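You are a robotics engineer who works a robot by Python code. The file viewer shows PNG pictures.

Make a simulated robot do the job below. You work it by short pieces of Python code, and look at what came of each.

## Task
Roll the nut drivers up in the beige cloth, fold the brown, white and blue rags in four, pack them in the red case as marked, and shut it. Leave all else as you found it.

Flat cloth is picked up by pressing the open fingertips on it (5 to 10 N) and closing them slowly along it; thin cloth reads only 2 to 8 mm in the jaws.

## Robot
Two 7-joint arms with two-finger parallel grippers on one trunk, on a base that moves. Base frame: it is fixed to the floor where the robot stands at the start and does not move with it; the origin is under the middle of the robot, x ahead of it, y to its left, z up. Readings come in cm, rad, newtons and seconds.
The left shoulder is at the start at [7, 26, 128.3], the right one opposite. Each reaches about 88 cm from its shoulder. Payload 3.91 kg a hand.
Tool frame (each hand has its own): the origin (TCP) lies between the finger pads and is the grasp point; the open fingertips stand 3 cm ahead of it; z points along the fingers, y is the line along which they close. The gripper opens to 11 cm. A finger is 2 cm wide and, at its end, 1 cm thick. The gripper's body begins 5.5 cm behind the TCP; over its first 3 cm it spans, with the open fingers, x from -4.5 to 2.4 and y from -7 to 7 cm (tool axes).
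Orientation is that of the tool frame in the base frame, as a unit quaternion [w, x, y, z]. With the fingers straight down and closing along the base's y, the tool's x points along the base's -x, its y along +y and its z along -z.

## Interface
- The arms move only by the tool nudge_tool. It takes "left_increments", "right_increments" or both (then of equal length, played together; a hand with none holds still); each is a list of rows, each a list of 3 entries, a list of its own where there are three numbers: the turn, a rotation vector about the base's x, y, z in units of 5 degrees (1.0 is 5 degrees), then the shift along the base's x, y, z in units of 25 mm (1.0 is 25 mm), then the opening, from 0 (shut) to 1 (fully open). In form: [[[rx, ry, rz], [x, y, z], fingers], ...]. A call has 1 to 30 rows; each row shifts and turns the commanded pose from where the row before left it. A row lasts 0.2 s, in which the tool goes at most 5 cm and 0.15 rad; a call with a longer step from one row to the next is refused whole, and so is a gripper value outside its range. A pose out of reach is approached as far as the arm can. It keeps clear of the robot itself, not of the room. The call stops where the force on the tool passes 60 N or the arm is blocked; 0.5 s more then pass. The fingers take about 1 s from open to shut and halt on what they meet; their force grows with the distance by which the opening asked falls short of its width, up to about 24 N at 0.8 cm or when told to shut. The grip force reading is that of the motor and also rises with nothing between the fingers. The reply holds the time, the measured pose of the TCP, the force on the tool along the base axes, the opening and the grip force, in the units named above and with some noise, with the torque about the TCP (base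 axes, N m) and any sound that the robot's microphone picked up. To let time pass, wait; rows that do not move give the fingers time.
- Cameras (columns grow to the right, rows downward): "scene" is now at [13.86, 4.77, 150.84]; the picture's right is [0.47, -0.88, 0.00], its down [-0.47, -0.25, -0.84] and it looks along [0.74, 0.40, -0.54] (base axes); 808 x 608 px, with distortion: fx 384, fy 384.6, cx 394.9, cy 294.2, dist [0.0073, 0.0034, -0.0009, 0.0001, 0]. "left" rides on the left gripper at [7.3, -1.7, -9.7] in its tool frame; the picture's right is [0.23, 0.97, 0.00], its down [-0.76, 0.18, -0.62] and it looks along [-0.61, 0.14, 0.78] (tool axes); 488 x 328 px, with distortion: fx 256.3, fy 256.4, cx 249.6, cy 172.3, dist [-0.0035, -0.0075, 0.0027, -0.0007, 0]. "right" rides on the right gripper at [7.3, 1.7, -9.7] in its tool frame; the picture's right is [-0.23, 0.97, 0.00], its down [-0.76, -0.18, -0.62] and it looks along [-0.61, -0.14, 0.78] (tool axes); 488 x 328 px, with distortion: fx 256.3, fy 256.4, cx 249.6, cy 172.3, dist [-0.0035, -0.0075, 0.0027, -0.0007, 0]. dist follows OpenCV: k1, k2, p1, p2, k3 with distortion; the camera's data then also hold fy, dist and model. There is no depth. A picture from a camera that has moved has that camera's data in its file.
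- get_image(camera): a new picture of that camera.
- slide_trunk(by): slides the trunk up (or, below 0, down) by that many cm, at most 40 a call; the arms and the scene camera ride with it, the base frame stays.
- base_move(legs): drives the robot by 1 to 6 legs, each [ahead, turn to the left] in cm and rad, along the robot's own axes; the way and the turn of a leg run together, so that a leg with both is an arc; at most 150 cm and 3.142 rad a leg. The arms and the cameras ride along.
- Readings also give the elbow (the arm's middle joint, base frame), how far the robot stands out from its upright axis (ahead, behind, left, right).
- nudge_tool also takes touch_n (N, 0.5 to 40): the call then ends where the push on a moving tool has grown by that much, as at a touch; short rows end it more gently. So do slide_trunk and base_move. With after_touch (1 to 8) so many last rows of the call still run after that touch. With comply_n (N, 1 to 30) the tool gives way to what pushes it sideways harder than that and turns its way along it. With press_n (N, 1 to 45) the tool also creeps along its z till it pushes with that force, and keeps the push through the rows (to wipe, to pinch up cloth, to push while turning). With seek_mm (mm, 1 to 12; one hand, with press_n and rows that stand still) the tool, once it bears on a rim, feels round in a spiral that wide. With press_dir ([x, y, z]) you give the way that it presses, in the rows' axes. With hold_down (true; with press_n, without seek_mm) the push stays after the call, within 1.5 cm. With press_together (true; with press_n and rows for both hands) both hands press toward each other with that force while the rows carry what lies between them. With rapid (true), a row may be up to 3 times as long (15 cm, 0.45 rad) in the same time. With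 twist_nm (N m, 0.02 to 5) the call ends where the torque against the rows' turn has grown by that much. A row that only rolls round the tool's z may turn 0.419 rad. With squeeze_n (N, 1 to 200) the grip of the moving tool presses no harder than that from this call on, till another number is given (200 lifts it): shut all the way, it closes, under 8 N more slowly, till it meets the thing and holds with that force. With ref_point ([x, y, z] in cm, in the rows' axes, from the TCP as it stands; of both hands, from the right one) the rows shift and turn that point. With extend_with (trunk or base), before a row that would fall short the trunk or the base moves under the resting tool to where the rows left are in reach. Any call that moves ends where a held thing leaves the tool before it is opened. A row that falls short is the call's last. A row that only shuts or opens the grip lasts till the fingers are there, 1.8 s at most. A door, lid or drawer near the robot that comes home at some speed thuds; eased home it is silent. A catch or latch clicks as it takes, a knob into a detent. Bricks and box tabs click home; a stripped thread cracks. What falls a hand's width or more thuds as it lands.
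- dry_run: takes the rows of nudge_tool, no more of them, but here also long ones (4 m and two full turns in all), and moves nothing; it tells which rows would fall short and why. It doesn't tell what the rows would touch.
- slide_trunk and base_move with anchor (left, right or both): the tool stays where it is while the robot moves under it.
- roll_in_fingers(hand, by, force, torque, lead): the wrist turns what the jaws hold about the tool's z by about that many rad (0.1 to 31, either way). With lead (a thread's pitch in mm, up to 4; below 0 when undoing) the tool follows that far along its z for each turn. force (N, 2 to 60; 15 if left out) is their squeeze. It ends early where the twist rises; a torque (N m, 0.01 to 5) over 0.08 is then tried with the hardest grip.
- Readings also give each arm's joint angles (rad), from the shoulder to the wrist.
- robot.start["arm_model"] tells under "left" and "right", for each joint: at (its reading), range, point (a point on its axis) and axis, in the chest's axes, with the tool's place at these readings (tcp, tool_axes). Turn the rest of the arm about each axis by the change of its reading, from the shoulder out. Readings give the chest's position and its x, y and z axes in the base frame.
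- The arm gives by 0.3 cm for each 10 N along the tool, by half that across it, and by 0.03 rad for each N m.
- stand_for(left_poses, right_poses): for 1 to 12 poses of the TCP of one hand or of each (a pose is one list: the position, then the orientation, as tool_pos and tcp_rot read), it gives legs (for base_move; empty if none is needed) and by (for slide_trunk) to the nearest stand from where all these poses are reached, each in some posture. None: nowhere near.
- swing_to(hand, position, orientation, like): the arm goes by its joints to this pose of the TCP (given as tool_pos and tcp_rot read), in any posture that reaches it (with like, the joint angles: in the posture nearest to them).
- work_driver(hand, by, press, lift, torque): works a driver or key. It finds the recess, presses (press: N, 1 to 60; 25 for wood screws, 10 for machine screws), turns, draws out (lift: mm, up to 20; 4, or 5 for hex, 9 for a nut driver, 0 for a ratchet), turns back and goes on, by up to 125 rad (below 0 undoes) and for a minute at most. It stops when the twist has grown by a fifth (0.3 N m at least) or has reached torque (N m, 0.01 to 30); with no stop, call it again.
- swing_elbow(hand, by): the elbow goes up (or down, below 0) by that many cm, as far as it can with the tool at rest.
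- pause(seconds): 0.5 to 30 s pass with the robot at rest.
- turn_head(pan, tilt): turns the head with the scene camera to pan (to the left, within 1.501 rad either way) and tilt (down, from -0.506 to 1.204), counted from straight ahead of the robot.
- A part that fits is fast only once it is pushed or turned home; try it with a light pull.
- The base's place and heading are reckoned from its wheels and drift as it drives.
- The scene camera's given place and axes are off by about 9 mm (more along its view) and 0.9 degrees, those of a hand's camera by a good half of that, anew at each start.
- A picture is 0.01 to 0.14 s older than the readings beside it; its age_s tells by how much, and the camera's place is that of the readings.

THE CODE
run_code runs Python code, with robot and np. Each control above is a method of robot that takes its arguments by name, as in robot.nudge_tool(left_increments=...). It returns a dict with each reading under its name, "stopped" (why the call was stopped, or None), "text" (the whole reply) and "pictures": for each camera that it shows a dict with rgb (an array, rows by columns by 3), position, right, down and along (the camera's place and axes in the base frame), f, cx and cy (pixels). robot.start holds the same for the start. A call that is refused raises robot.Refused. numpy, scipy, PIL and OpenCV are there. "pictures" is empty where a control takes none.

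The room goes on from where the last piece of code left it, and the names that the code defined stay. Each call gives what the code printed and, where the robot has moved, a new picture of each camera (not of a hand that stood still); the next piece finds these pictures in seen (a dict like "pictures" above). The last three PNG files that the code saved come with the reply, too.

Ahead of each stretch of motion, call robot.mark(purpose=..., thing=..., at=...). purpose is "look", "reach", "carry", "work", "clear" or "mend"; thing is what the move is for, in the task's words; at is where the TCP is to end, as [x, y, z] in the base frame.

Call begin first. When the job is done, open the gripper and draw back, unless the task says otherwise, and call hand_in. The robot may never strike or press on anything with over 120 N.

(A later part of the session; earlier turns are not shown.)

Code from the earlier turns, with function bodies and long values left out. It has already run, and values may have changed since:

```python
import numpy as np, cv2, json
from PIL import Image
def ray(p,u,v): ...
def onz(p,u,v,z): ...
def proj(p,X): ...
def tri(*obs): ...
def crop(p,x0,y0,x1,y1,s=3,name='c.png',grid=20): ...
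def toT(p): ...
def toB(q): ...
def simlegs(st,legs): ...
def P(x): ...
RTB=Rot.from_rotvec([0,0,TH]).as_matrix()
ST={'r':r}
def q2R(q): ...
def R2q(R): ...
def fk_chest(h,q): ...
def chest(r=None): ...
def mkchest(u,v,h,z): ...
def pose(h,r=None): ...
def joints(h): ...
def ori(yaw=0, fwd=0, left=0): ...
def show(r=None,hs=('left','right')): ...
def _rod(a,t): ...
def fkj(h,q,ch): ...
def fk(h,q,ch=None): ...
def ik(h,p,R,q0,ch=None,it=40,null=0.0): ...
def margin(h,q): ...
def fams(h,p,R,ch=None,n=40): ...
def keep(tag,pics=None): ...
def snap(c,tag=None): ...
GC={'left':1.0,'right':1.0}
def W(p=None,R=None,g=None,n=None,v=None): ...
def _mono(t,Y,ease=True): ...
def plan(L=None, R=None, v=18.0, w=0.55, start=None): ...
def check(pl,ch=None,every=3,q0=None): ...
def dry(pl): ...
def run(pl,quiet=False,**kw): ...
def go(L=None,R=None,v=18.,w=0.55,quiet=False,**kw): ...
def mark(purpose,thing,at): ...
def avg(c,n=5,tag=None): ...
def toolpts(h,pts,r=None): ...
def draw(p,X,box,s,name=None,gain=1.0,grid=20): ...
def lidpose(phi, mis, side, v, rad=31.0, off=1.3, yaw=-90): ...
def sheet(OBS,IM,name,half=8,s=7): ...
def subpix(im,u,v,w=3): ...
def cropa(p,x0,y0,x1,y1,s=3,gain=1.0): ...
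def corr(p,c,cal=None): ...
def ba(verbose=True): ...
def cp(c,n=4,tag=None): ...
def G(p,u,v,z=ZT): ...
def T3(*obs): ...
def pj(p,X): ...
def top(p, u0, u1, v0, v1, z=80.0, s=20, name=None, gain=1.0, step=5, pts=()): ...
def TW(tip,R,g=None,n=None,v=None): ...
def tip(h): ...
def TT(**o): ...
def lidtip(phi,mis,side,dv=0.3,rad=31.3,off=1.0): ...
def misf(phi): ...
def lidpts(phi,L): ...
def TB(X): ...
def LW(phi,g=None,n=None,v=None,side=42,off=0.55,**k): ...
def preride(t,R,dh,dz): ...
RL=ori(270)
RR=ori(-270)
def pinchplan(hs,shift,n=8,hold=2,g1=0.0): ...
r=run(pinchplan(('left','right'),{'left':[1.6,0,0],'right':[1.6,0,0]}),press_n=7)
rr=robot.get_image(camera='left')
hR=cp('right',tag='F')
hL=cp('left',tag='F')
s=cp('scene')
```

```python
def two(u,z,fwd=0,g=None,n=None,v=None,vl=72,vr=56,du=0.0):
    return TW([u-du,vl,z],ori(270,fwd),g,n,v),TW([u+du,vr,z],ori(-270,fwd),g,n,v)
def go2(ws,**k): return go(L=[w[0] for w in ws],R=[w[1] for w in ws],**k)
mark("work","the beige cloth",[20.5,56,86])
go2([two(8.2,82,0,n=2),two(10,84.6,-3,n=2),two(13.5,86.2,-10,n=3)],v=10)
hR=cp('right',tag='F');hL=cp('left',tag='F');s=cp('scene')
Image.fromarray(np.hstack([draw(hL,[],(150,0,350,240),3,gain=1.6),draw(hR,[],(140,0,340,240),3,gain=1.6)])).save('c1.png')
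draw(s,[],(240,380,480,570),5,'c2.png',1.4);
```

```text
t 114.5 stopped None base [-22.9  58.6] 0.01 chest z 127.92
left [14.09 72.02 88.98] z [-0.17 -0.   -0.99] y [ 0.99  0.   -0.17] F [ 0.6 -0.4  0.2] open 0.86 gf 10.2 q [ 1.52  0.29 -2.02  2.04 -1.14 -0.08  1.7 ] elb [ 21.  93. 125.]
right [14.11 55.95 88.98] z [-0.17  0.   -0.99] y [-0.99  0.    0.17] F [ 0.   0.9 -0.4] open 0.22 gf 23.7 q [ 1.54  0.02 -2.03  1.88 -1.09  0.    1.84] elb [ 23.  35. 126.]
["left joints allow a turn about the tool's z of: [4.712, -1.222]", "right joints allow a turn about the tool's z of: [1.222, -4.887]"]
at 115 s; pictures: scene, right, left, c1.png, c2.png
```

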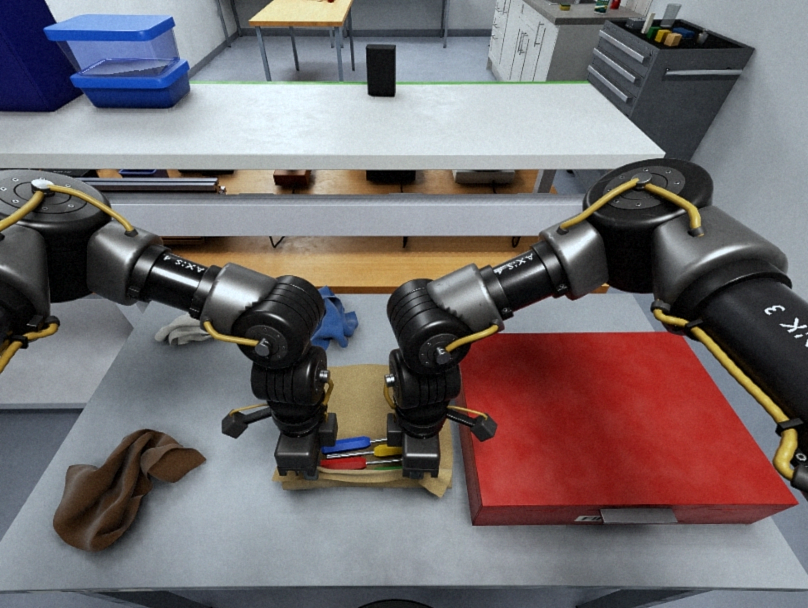

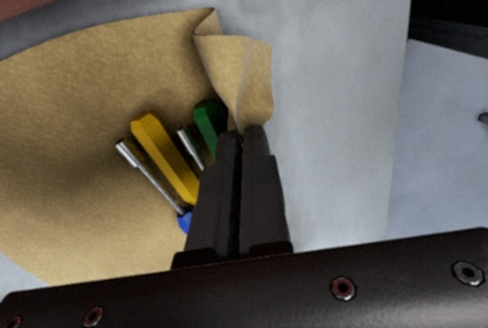

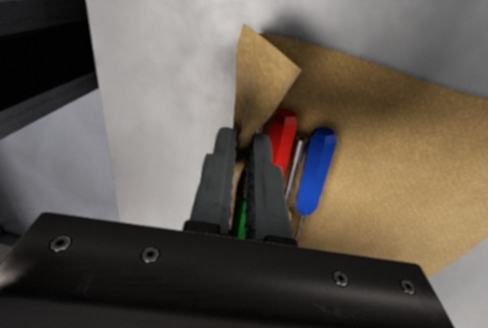

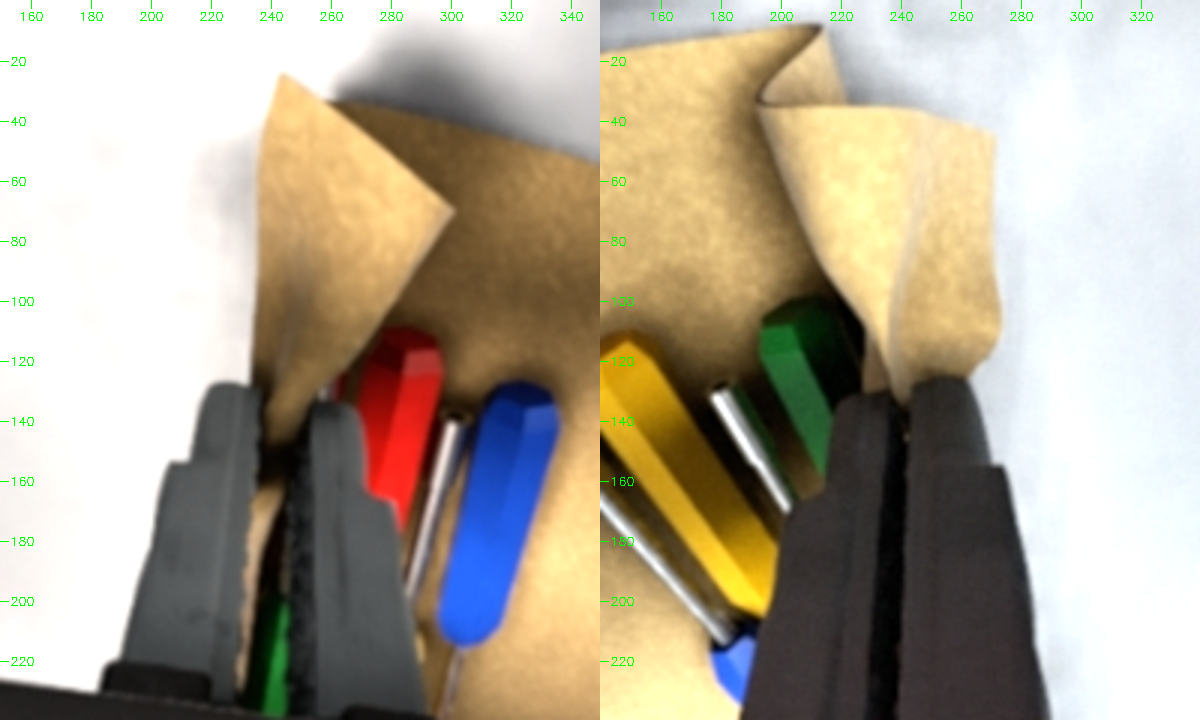

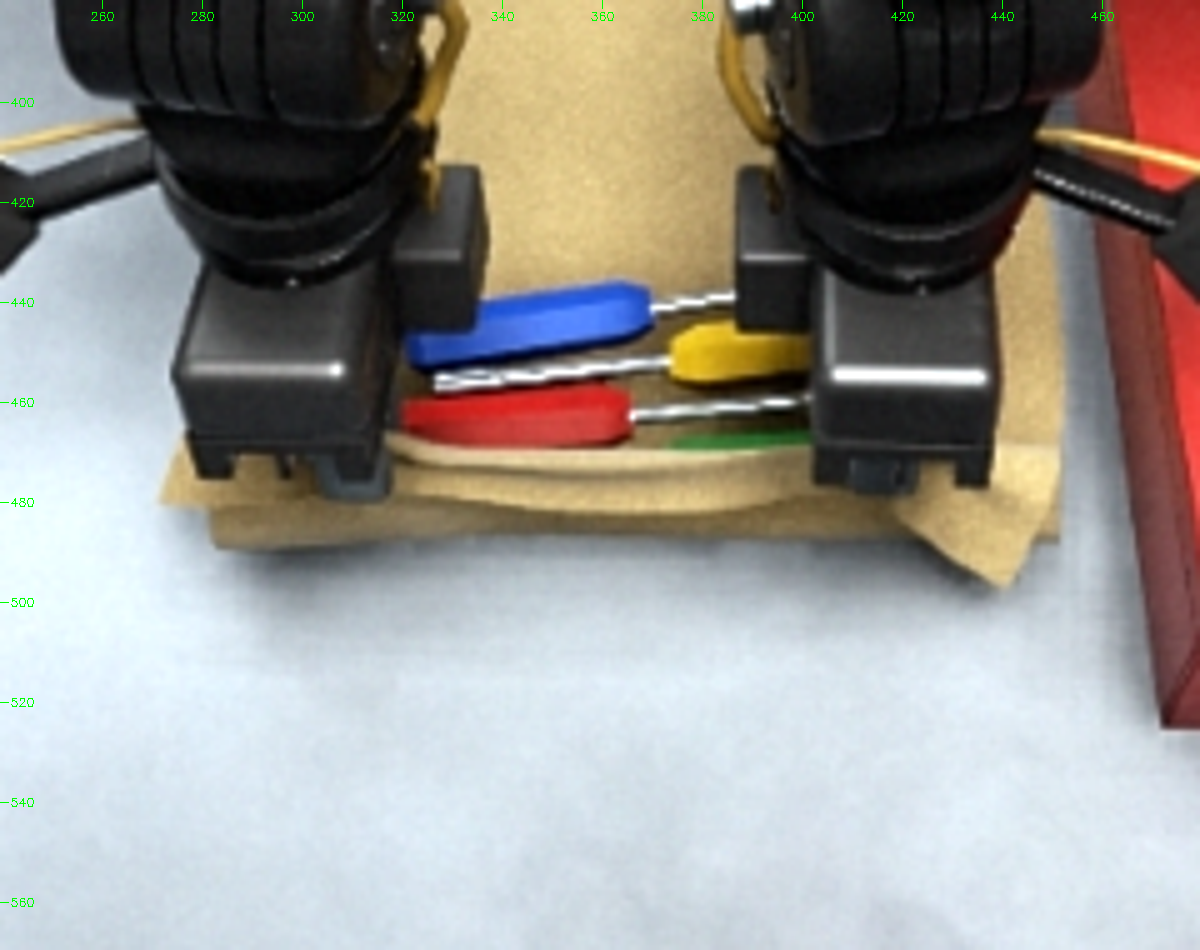

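```python
go2([two(17.3,85.3,-22,n=3,du=0.2),two(20.6,83.6,-35,n=3,du=0.4)],v=10)
hR=cp('right',tag='F');hL=cp('left',tag='F');s=cp('scene')
def look3(bl=(110,0,390,260),bs=(240,360,480,550),g=1.5):
    global hR,hL,s
    hR=cp('right');hL=cp('left');s=cp('scene')
    Image.fromarray(np.hstack([draw(hL,[],bl,2,gain=g),draw(hR,[],bl,2,gain=g)])).save('c1.png')
    draw(s,[],bs,max(2,1200//(bs[2]-bs[0])),'c2.png',1.3)
look3()
```

```text
t 120.4 stopped None base [-22.9  58.6] 0.01 chest z 128.03
left [21.96 72.06 86.03] z [-0.57 -0.   -0.82] y [ 0.82 -0.   -0.57] F [ 0.4 -0.1  0.1] open 0.84 gf 9.6 q [ 1.45  0.08 -2.16  1.21 -1.24  0.64  1.07] elb [ 22.  86. 122.]
right [22.73 56.02 85.96] z [-0.57 -0.   -0.82] y [-0.82 -0.    0.57] F [-0.1  1.2 -1.1] open 0.22 gf 23.3 q [ 1.46 -0.18 -2.28  0.99 -1.14  0.84  1.18] elb [ 21.  42. 122.]
["left joints allow a turn about the tool's z of: [4.363, -1.92]", "right joints allow a turn about the tool's z of: [1.92, -4.538]"]
at 122 s; pictures: scene, right, left, c1.png, c2.png
```

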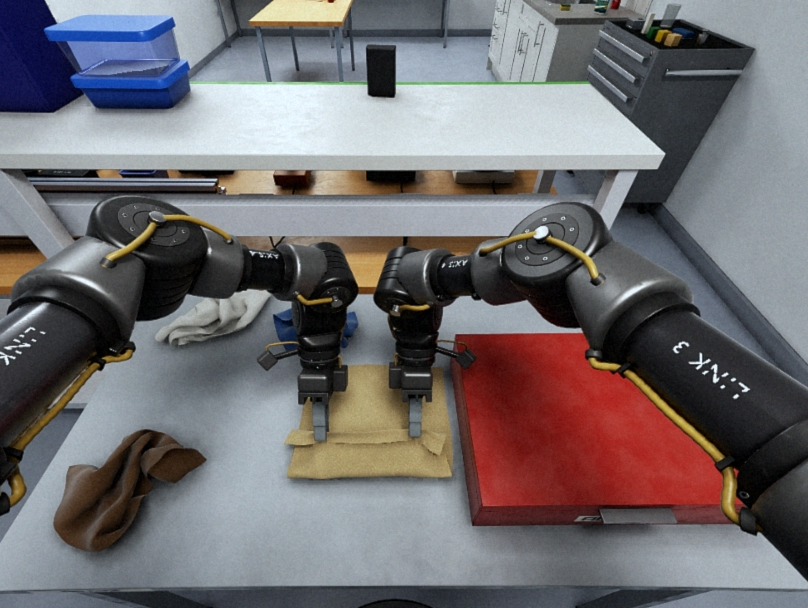

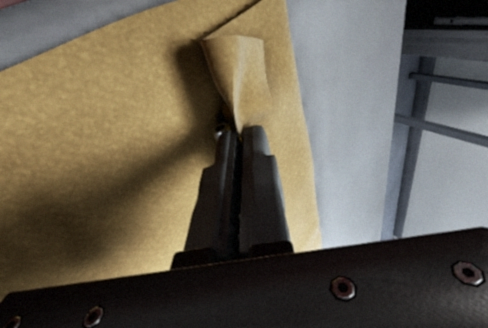

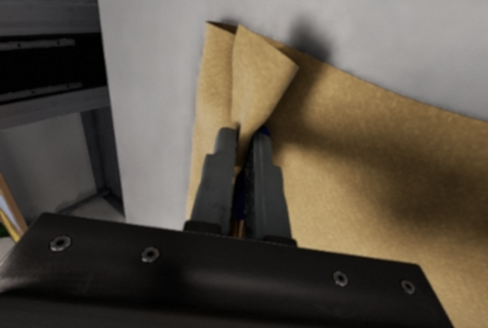

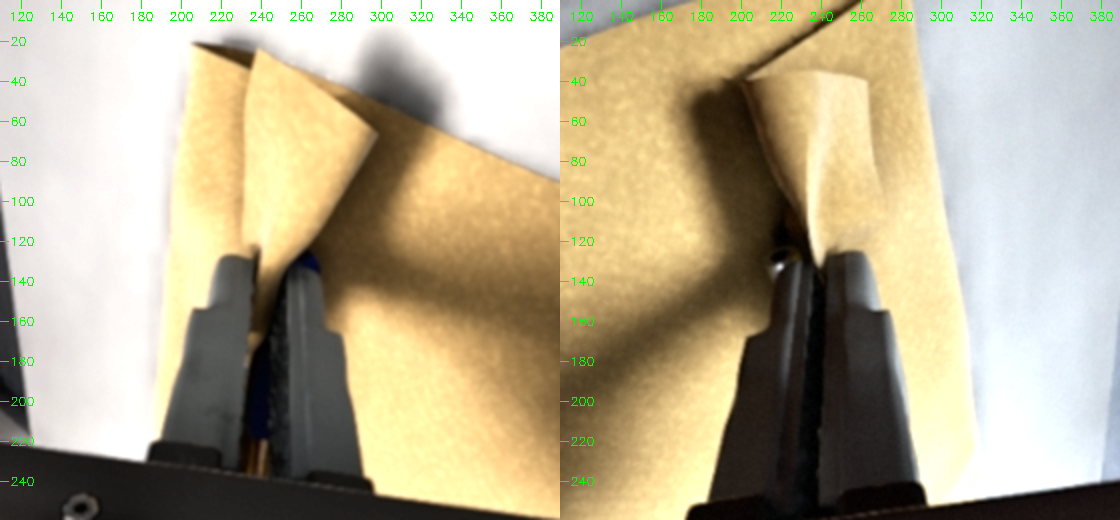

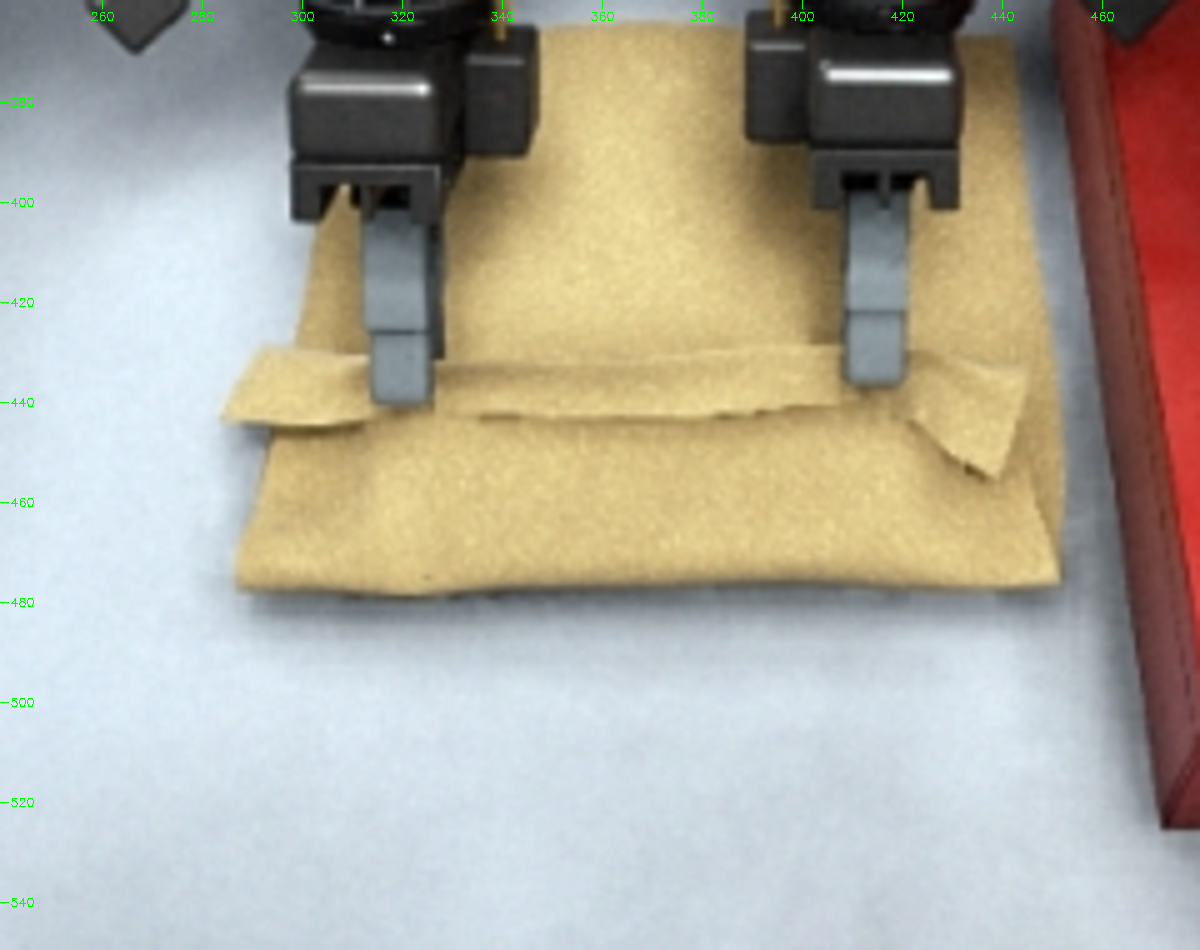

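```python
go2([two(21.6,83.4,-35,n=3,du=0.4)],v=10,quiet=True)
go2([two(22.0,84.0,-35,g=4.0,n=4,du=0.4),two(22.0,84.0,-35,n=2,du=0.4)],v=10)
look3()
```

```text
t 127.8 stopped None base [-22.9  58.6] 0.01 chest z 128.02
left [23.33 71.98 86.44] z [-0.57  0.01 -0.82] y [ 0.82  0.   -0.57] F [0.3 0.2 0.3] open 4.05 gf 0.1 q [ 1.46  0.04 -2.2   1.13 -1.26  0.7   1.02] elb [ 22.  84. 122.]
right [24.13 55.97 86.41] z [-0.58  0.   -0.82] y [-0.82  0.    0.58] F [ 0.3  0.6 -1.7] open 4.0 gf 0.2 q [ 1.46 -0.21 -2.34  0.92 -1.14  0.91  1.15] elb [ 21.  43. 122.]
["left joints allow a turn about the tool's z of: [4.363, -2.094]", "right joints allow a turn about the tool's z of: [0.349, -4.363]"]
at 128 s; pictures: scene, right, left, c1.png, c2.png
```

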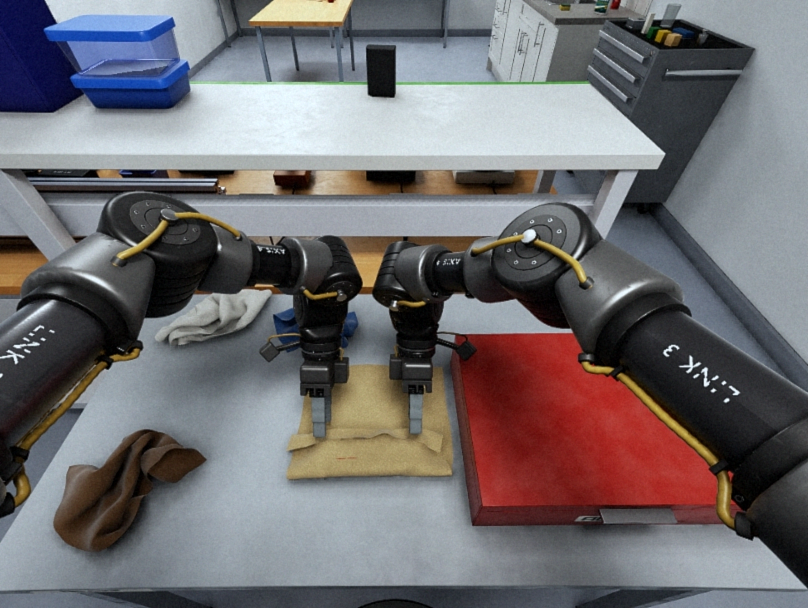

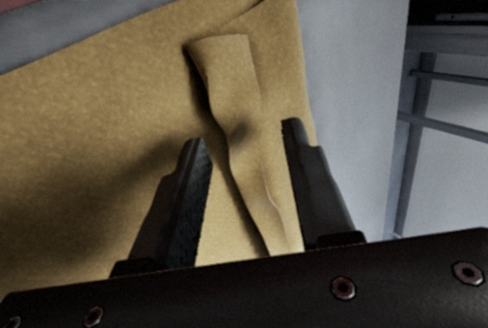

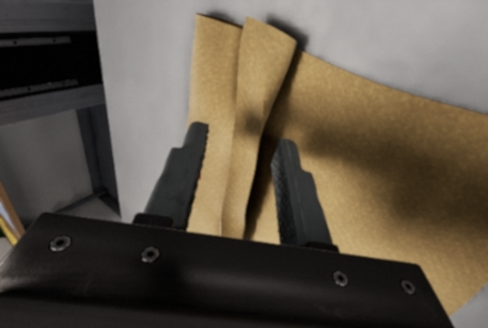

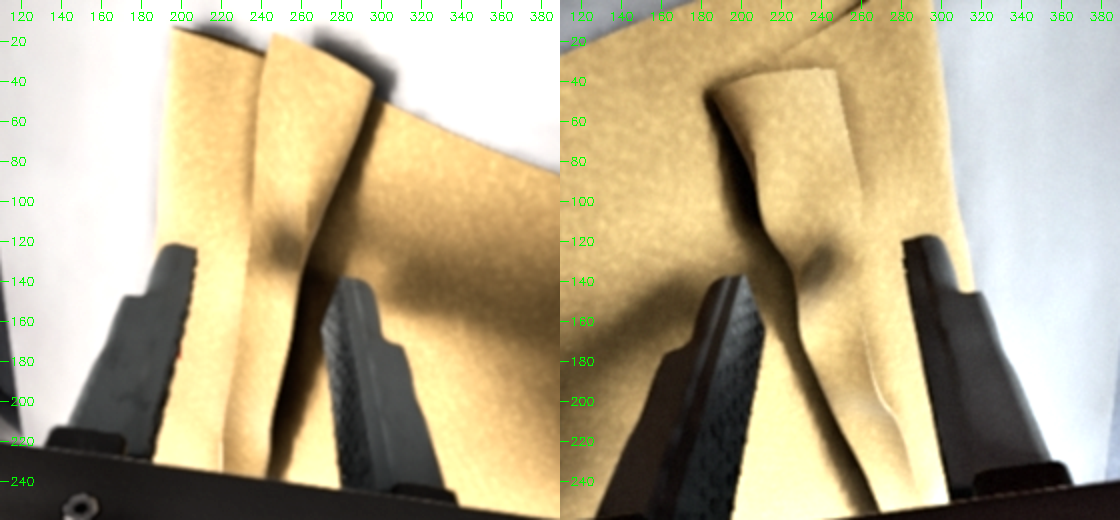

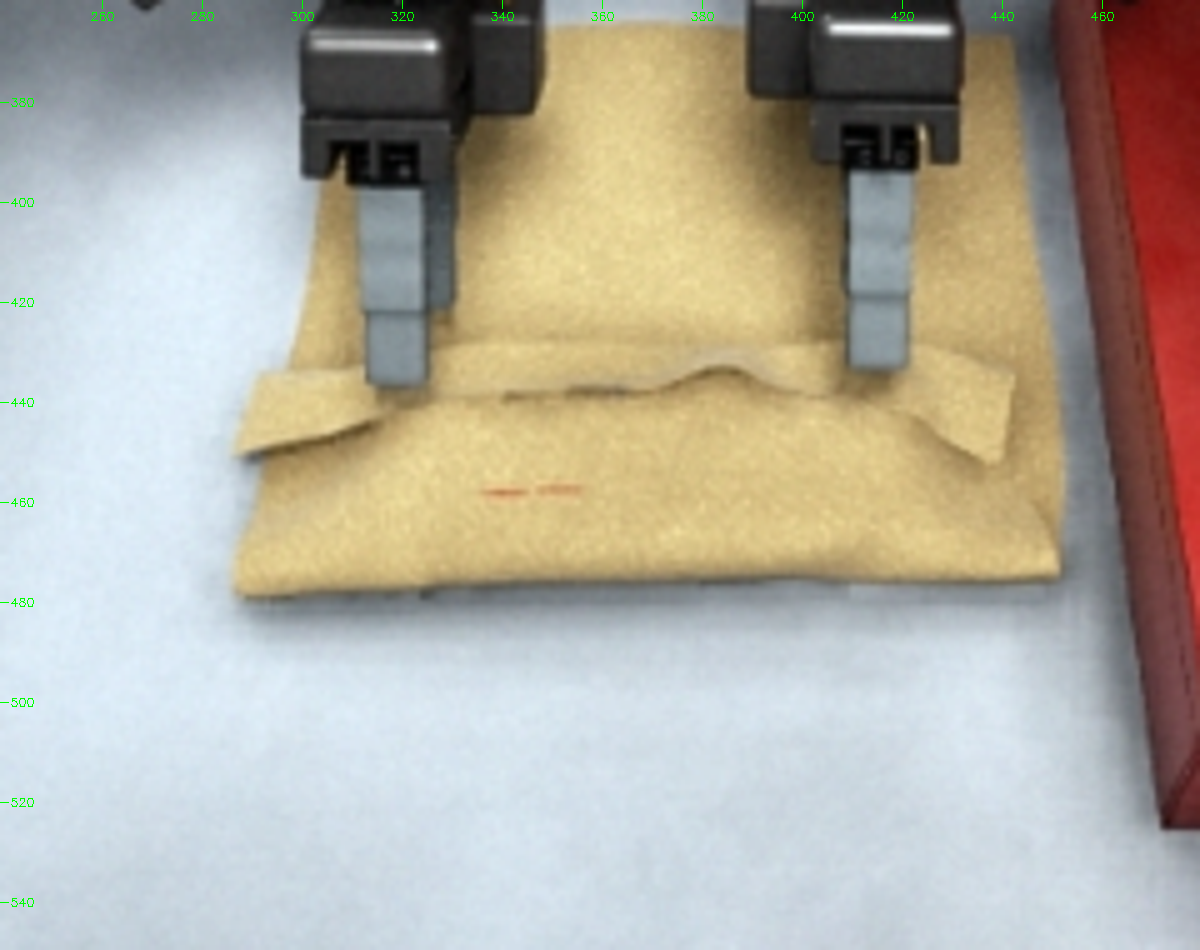

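```python
for n,(u,v,z) in dict(edgeL=(330,439,82.6),foldL=(330,428.5,82.5),edgeR=(405,439,82.6),foldR=(405,428.5,82.5),nearL=(320,478,81),nearR=(410,475,81),red=(345,458,82.1),cL=(287,450.5,80.8),cR=(438,452,80.8),fL=(291,434,80.5),fR=(443,434,80.5)).items(): print(n,G(s,u,v,z))
print('corner L',T3((s,287,450.5),(hL,247,17)),'fold L',T3((s,291,434),(hL,297,42)),'near L',T3((s,287,478),(hL,196,14)))
print('corner R',T3((s,438,452),(hR,246,34)),'fold R',T3((s,443,434),(hR,185,44)))
Image.fromarray(np.vstack([top(hL,10,30,46,82,82.3,26,step=2,gain=1.2),top(hR,10,30,46,82,82.3,26,step=2,gain=1.2)])).save('c1.png')
```

```text
edgeL [20.19 70.65 82.6 ]
foldL [22.13 70.92 82.5 ]
edgeR [20.39 57.64 82.6 ]
foldR [22.33 57.63 82.5 ]
nearL [14.3 71.7 81. ]
nearR [14.99 56.8  81.  ]
red [17.18 67.77 82.1 ]
cL [18.83 78.18 80.8 ]
cR [18.97 51.87 80.8 ]
fL [21.93 78.18 80.5 ]
fR [22.35 50.73 80.5 ]
corner L (array([18.56, 77.98, 81.49]), [0.01, 0.01]) fold L (array([21.73, 77.81, 81.15]), [0.21, 0.21]) near L (array([14.23, 77.09, 81.02]), [0.06, 0.06])
corner R (array([18.91, 51.82, 80.89]), [0.06, 0.06]) fold R (array([22.37, 50.97, 80.62]), [0.23, 0.23])
at 128 s; pictures: c1.png
```

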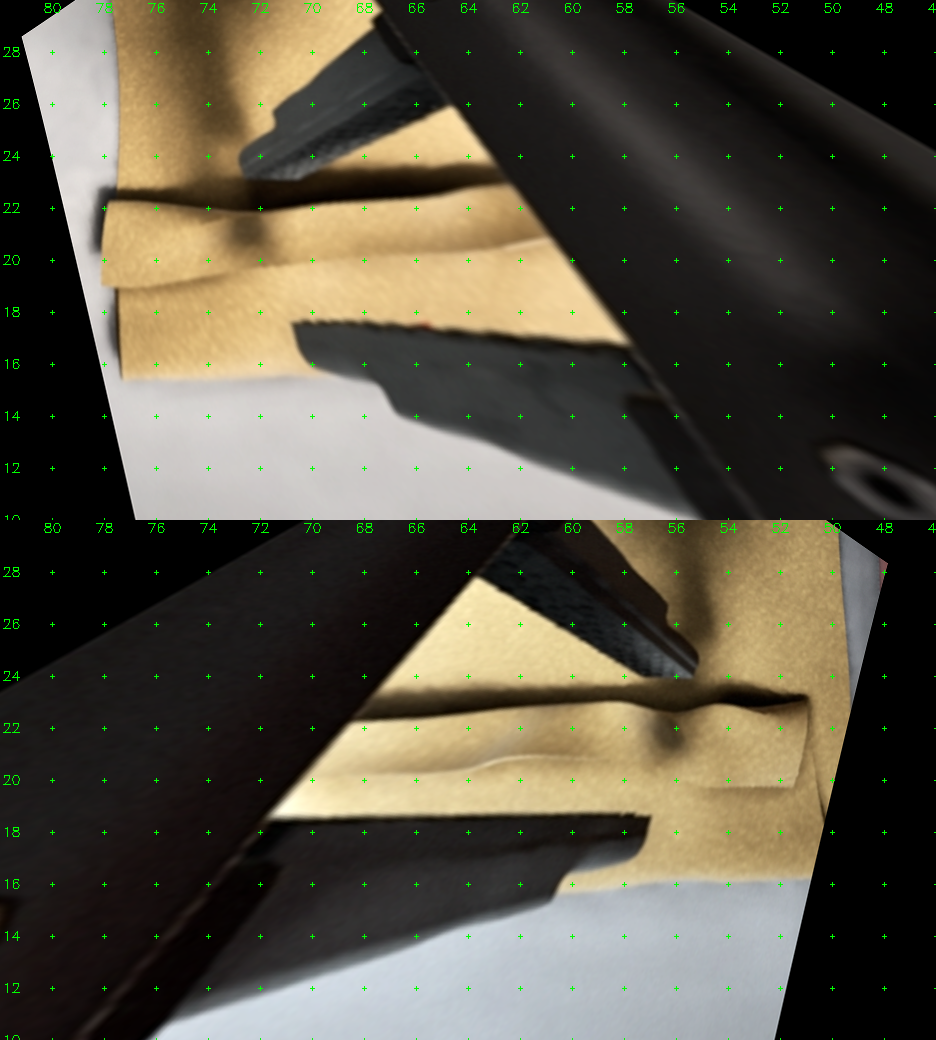

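```python
go2([two(22.0,84.3,-15,g=5,n=3,du=0.3),two(21.75,83.2,0,g=5,n=3,du=0.3),two(21.85,82.3,0,n=2,du=0.3)],v=10)
pl=plan(L=[W(n=2),TW([24.2,72,82.3],RL,n=6)],R=[W(n=2),TW([24.8,56,82.3],RR,n=6)])
r=run(pl,press_n=2)
look3()
```

```text
t 129.9 stopped None base [-22.9  58.6] 0.01 chest z 127.93
left [21.61 72.05 85.34] z [ 0.  0. -1.] y [1. 0. 0.] F [0.7 0.1 0.2] open 5.04 gf 0.1 q [ 1.49  0.26 -2.09  1.82 -1.07 -0.2   1.52] elb [ 21.  92. 124.]
right [22.22 56.01 85.31] z [ 0. -0. -1.] y [-1.   -0.01 -0.  ] F [0.1 0.3 0.3] open 5.06 gf 0.0 q [ 1.52 -0.01 -2.12  1.65 -1.03 -0.1   1.66] elb [ 23.  36. 124.]
["left joints allow a turn about the tool's z of: [4.538, -1.571]", "right joints allow a turn about the tool's z of: [1.396, -4.887]"]
t 132.0 stopped None base [-22.9  58.6] 0.01 chest z 127.93
left [24.12 71.99 84.95] z [-0. -0. -1.] y [ 1.  0. -0.] F [-0.1  0.1  0.9] open 5.06 gf 0.3 q [ 1.49  0.25 -2.08  1.72 -1.05 -0.15  1.43] elb [ 21.  92. 123.]
right [24.74 56.03 85.14] z [-0. -0. -1.] y [-1.    0.01  0.  ] F [-0.2  0.1  1.1] open 5.06 gf 0.0 q [ 1.51 -0.01 -2.12  1.54 -1.02 -0.04  1.58] elb [ 23.  36. 124.]
["left joints allow a turn about the tool's z of: [4.538, -1.571]", "right joints allow a turn about the tool's z of: [1.571, -4.712]"]
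at 132 s; pictures: scene, right, left, c1.png, c2.png
```

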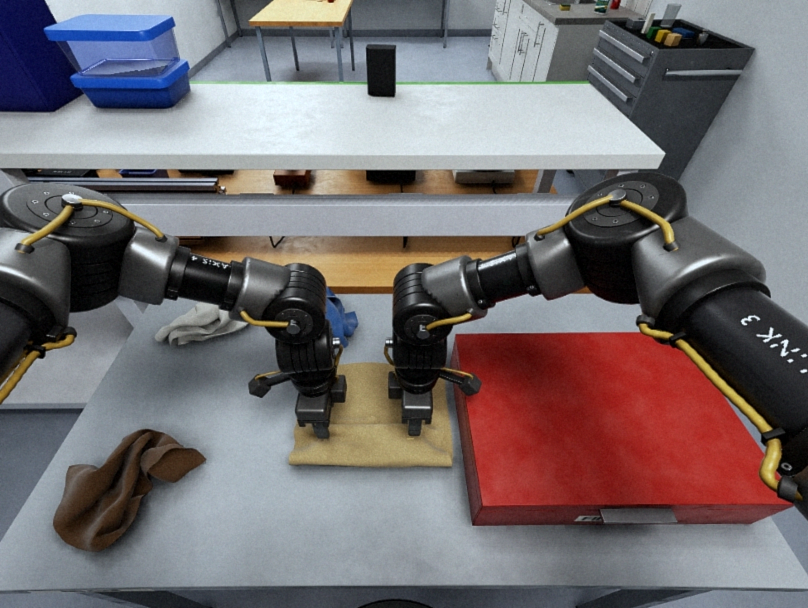

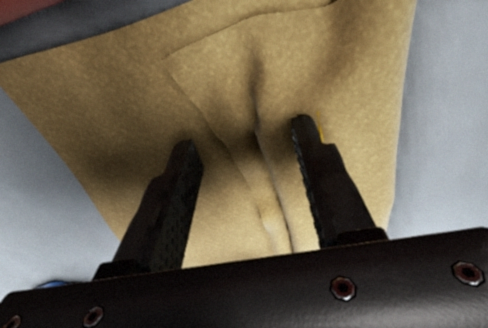

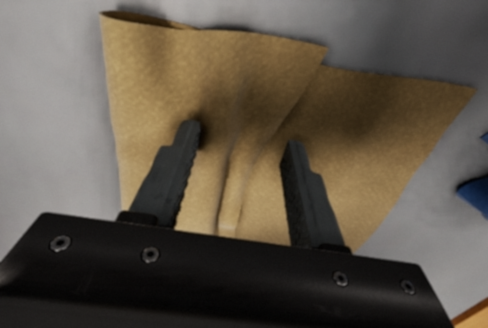

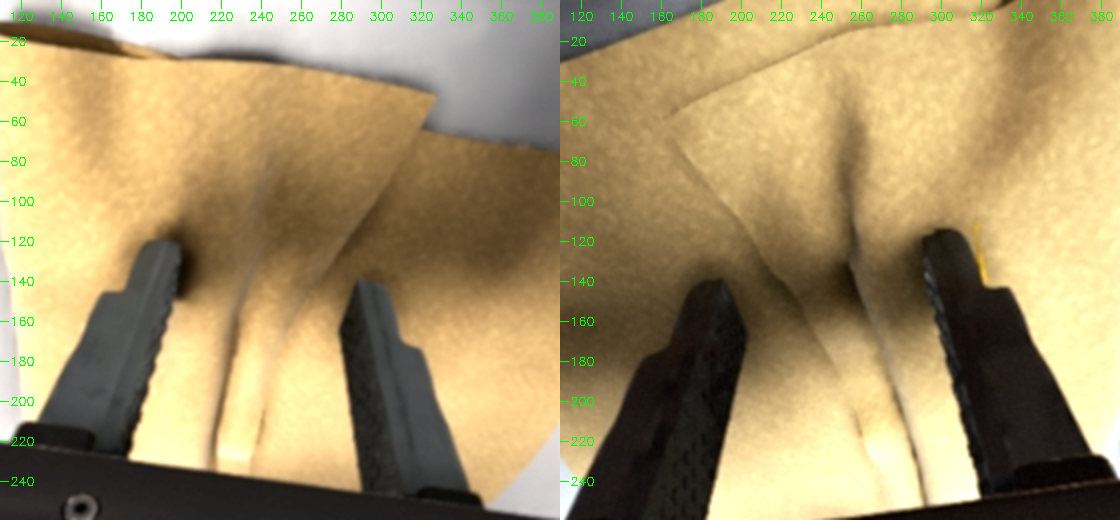

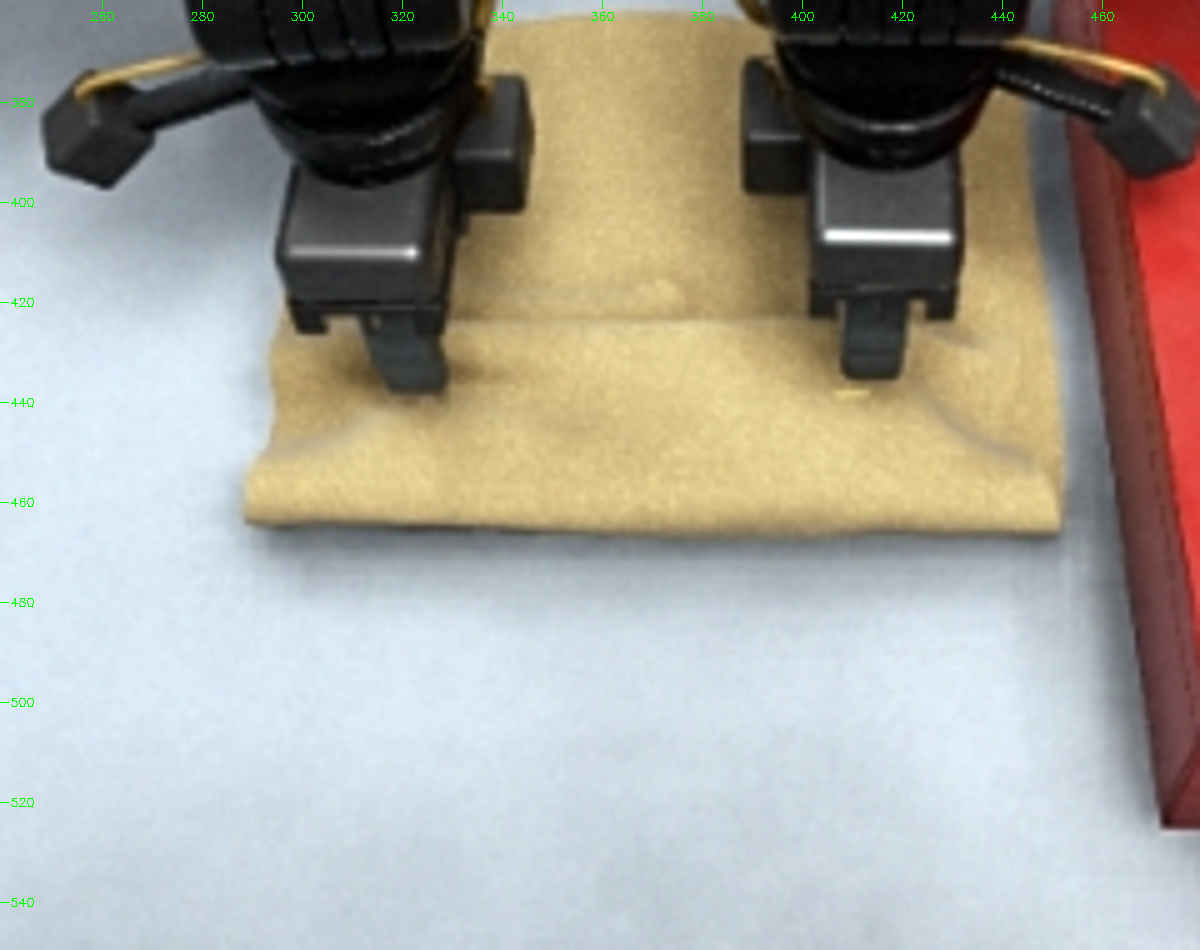

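```python
print('corner L',G(hL,327,47,80.3),'corner R',G(hR,163,58,80.3))
print('edge mid L',T3((hL,243,205),(s,345,418)))
for n,(u,v,z) in dict(nearL=(320,465,81),nearR=(410,466,81),ridgeL=(340,423.5,81.8),ridgeR=(395,423,81.8),edge=(340,417.5,80.4),edge2=(372,416,80.6),yel=(410,438.5,82.1),farM=(360,362.5,80.1)).items(): print(n,G(s,u,v,z))
print('far corners',G(hL,476,88,80.1),G(hR,1,61,80.1))
Image.fromarray(np.vstack([top(hL,12,40,46,82,80.4,22,step=2,gain=1.2),top(hR,12,40,46,82,80.4,22,step=2,gain=1.2)])).save('c1.png')
```

```text
corner L [27.41 77.82 80.3 ] corner R [27.74 51.44 80.3 ]
edge mid L (array([24.51, 68.3 , 82.92]), [0.58, 0.58])
nearL [16.34 72.   81.  ]
nearR [16.4  56.78 81.  ]
ridgeL [23.37 69.35 81.8 ]
ridgeR [23.62 59.42 81.8 ]
edge [25.22 69.71 80.4 ]
edge2 [25.51 63.74 80.6 ]
yel [20.66 56.76 82.1 ]
farM [37.7  66.98 80.1 ]
far corners [36.9  77.77 80.1 ] [35.9  49.58 80.1 ]
at 132 s; pictures: c1.png
```

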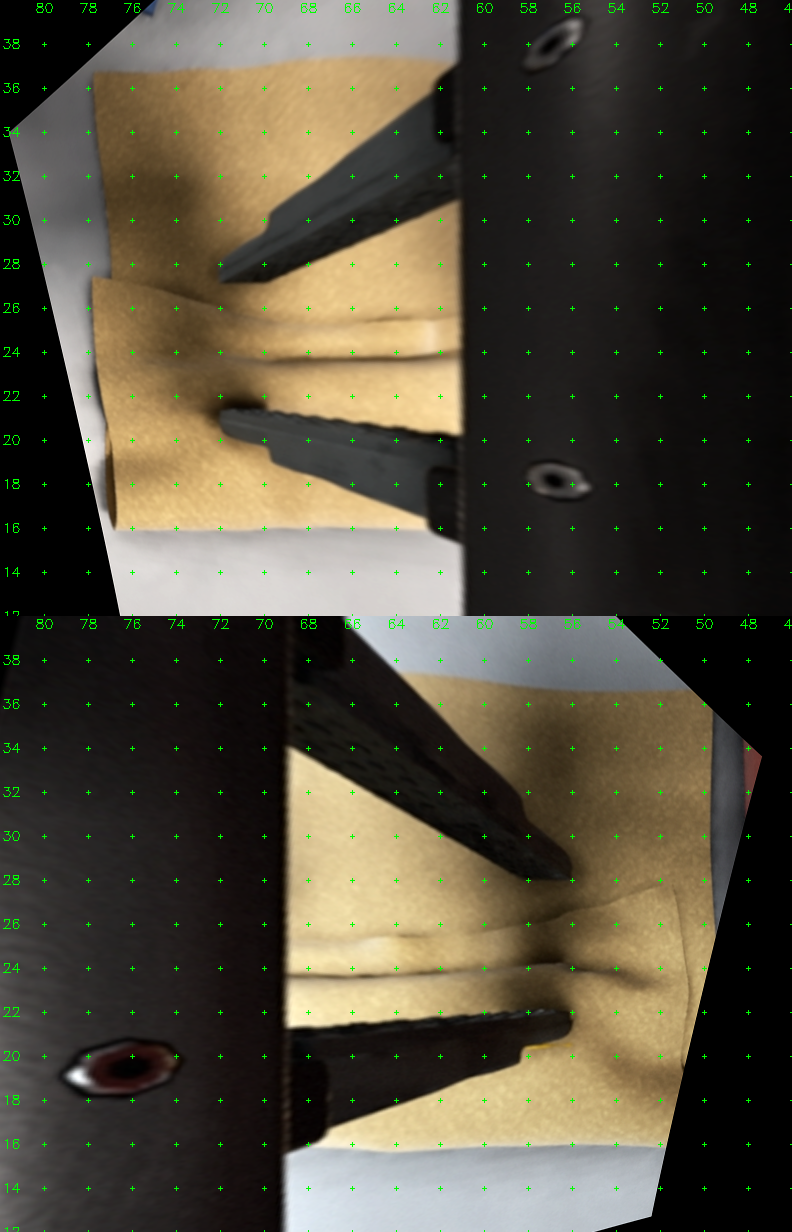

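```python
pl=plan(L=[TW(tip('left')+[-1.8,0,0],RL,n=5)],R=[TW(tip('right')+[-1.9,0,0],RR,n=5)])
r=run(pl,press_n=2)
mark("reach","the beige cloth's far edge",[35,56,83.2])
go2([two(22.8,85,0,n=2,du=0.2),two(30,87.5,3,g=3.8),two(34.5,85.5,0,g=3.8)],v=16)
look3()
Image.fromarray(np.vstack([top(hL,12,42,46,82,80.2,20,step=2,gain=1.2),top(hR,12,42,46,82,80.2,20,step=2,gain=1.2)])).save('c3.png')
```

```text
t 133.4 stopped None base [-22.9  58.6] 0.01 chest z 127.93
left [22.37 71.99 84.68] z [ 0. -0. -1.] y [ 1.   -0.01  0.  ] F [0.9 0.1 0.8] open 5.04 gf 0.0 q [ 1.48  0.26 -2.08  1.78 -1.06 -0.19  1.47] elb [ 21.  92. 123.]
right [22.87 56.   85.16] z [-0.    0.01 -1.  ] y [-1.   -0.01  0.  ] F [0.6 0.3 1.6] open 5.06 gf 0.0 q [ 1.51  0.   -2.11  1.62 -1.03 -0.09  1.62] elb [ 23.  36. 124.]
["left joints allow a turn about the tool's z of: [4.538, -1.571]", "right joints allow a turn about the tool's z of: [1.571, -4.712]"]
t 135.6 stopped None base [-22.9  58.6] 0.01 chest z 127.91
left [34.51 72.01 88.52] z [-0.  0. -1.] y [ 1.  0. -0.] F [ 0.5 -0.   0.3] open 3.85 gf 0.0 q [ 1.56  0.17 -2.07  1.32 -1.08  0.11  1.18] elb [ 22.  89. 126.]
right [34.5  56.02 88.48] z [ 0. -0. -1.] y [-1.  0. -0.] F [0.2 0.  0.2] open 3.81 gf 0.0 q [ 1.56 -0.07 -2.14  1.16 -1.04  0.21  1.31] elb [ 22.  39. 126.]
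["left joints allow a turn about the tool's z of: [4.363, -1.92]", "right joints allow a turn about the tool's z of: [1.92, -4.538]"]
at 136 s; pictures: scene, right, left, c1.png, c2.png, c3.png
```

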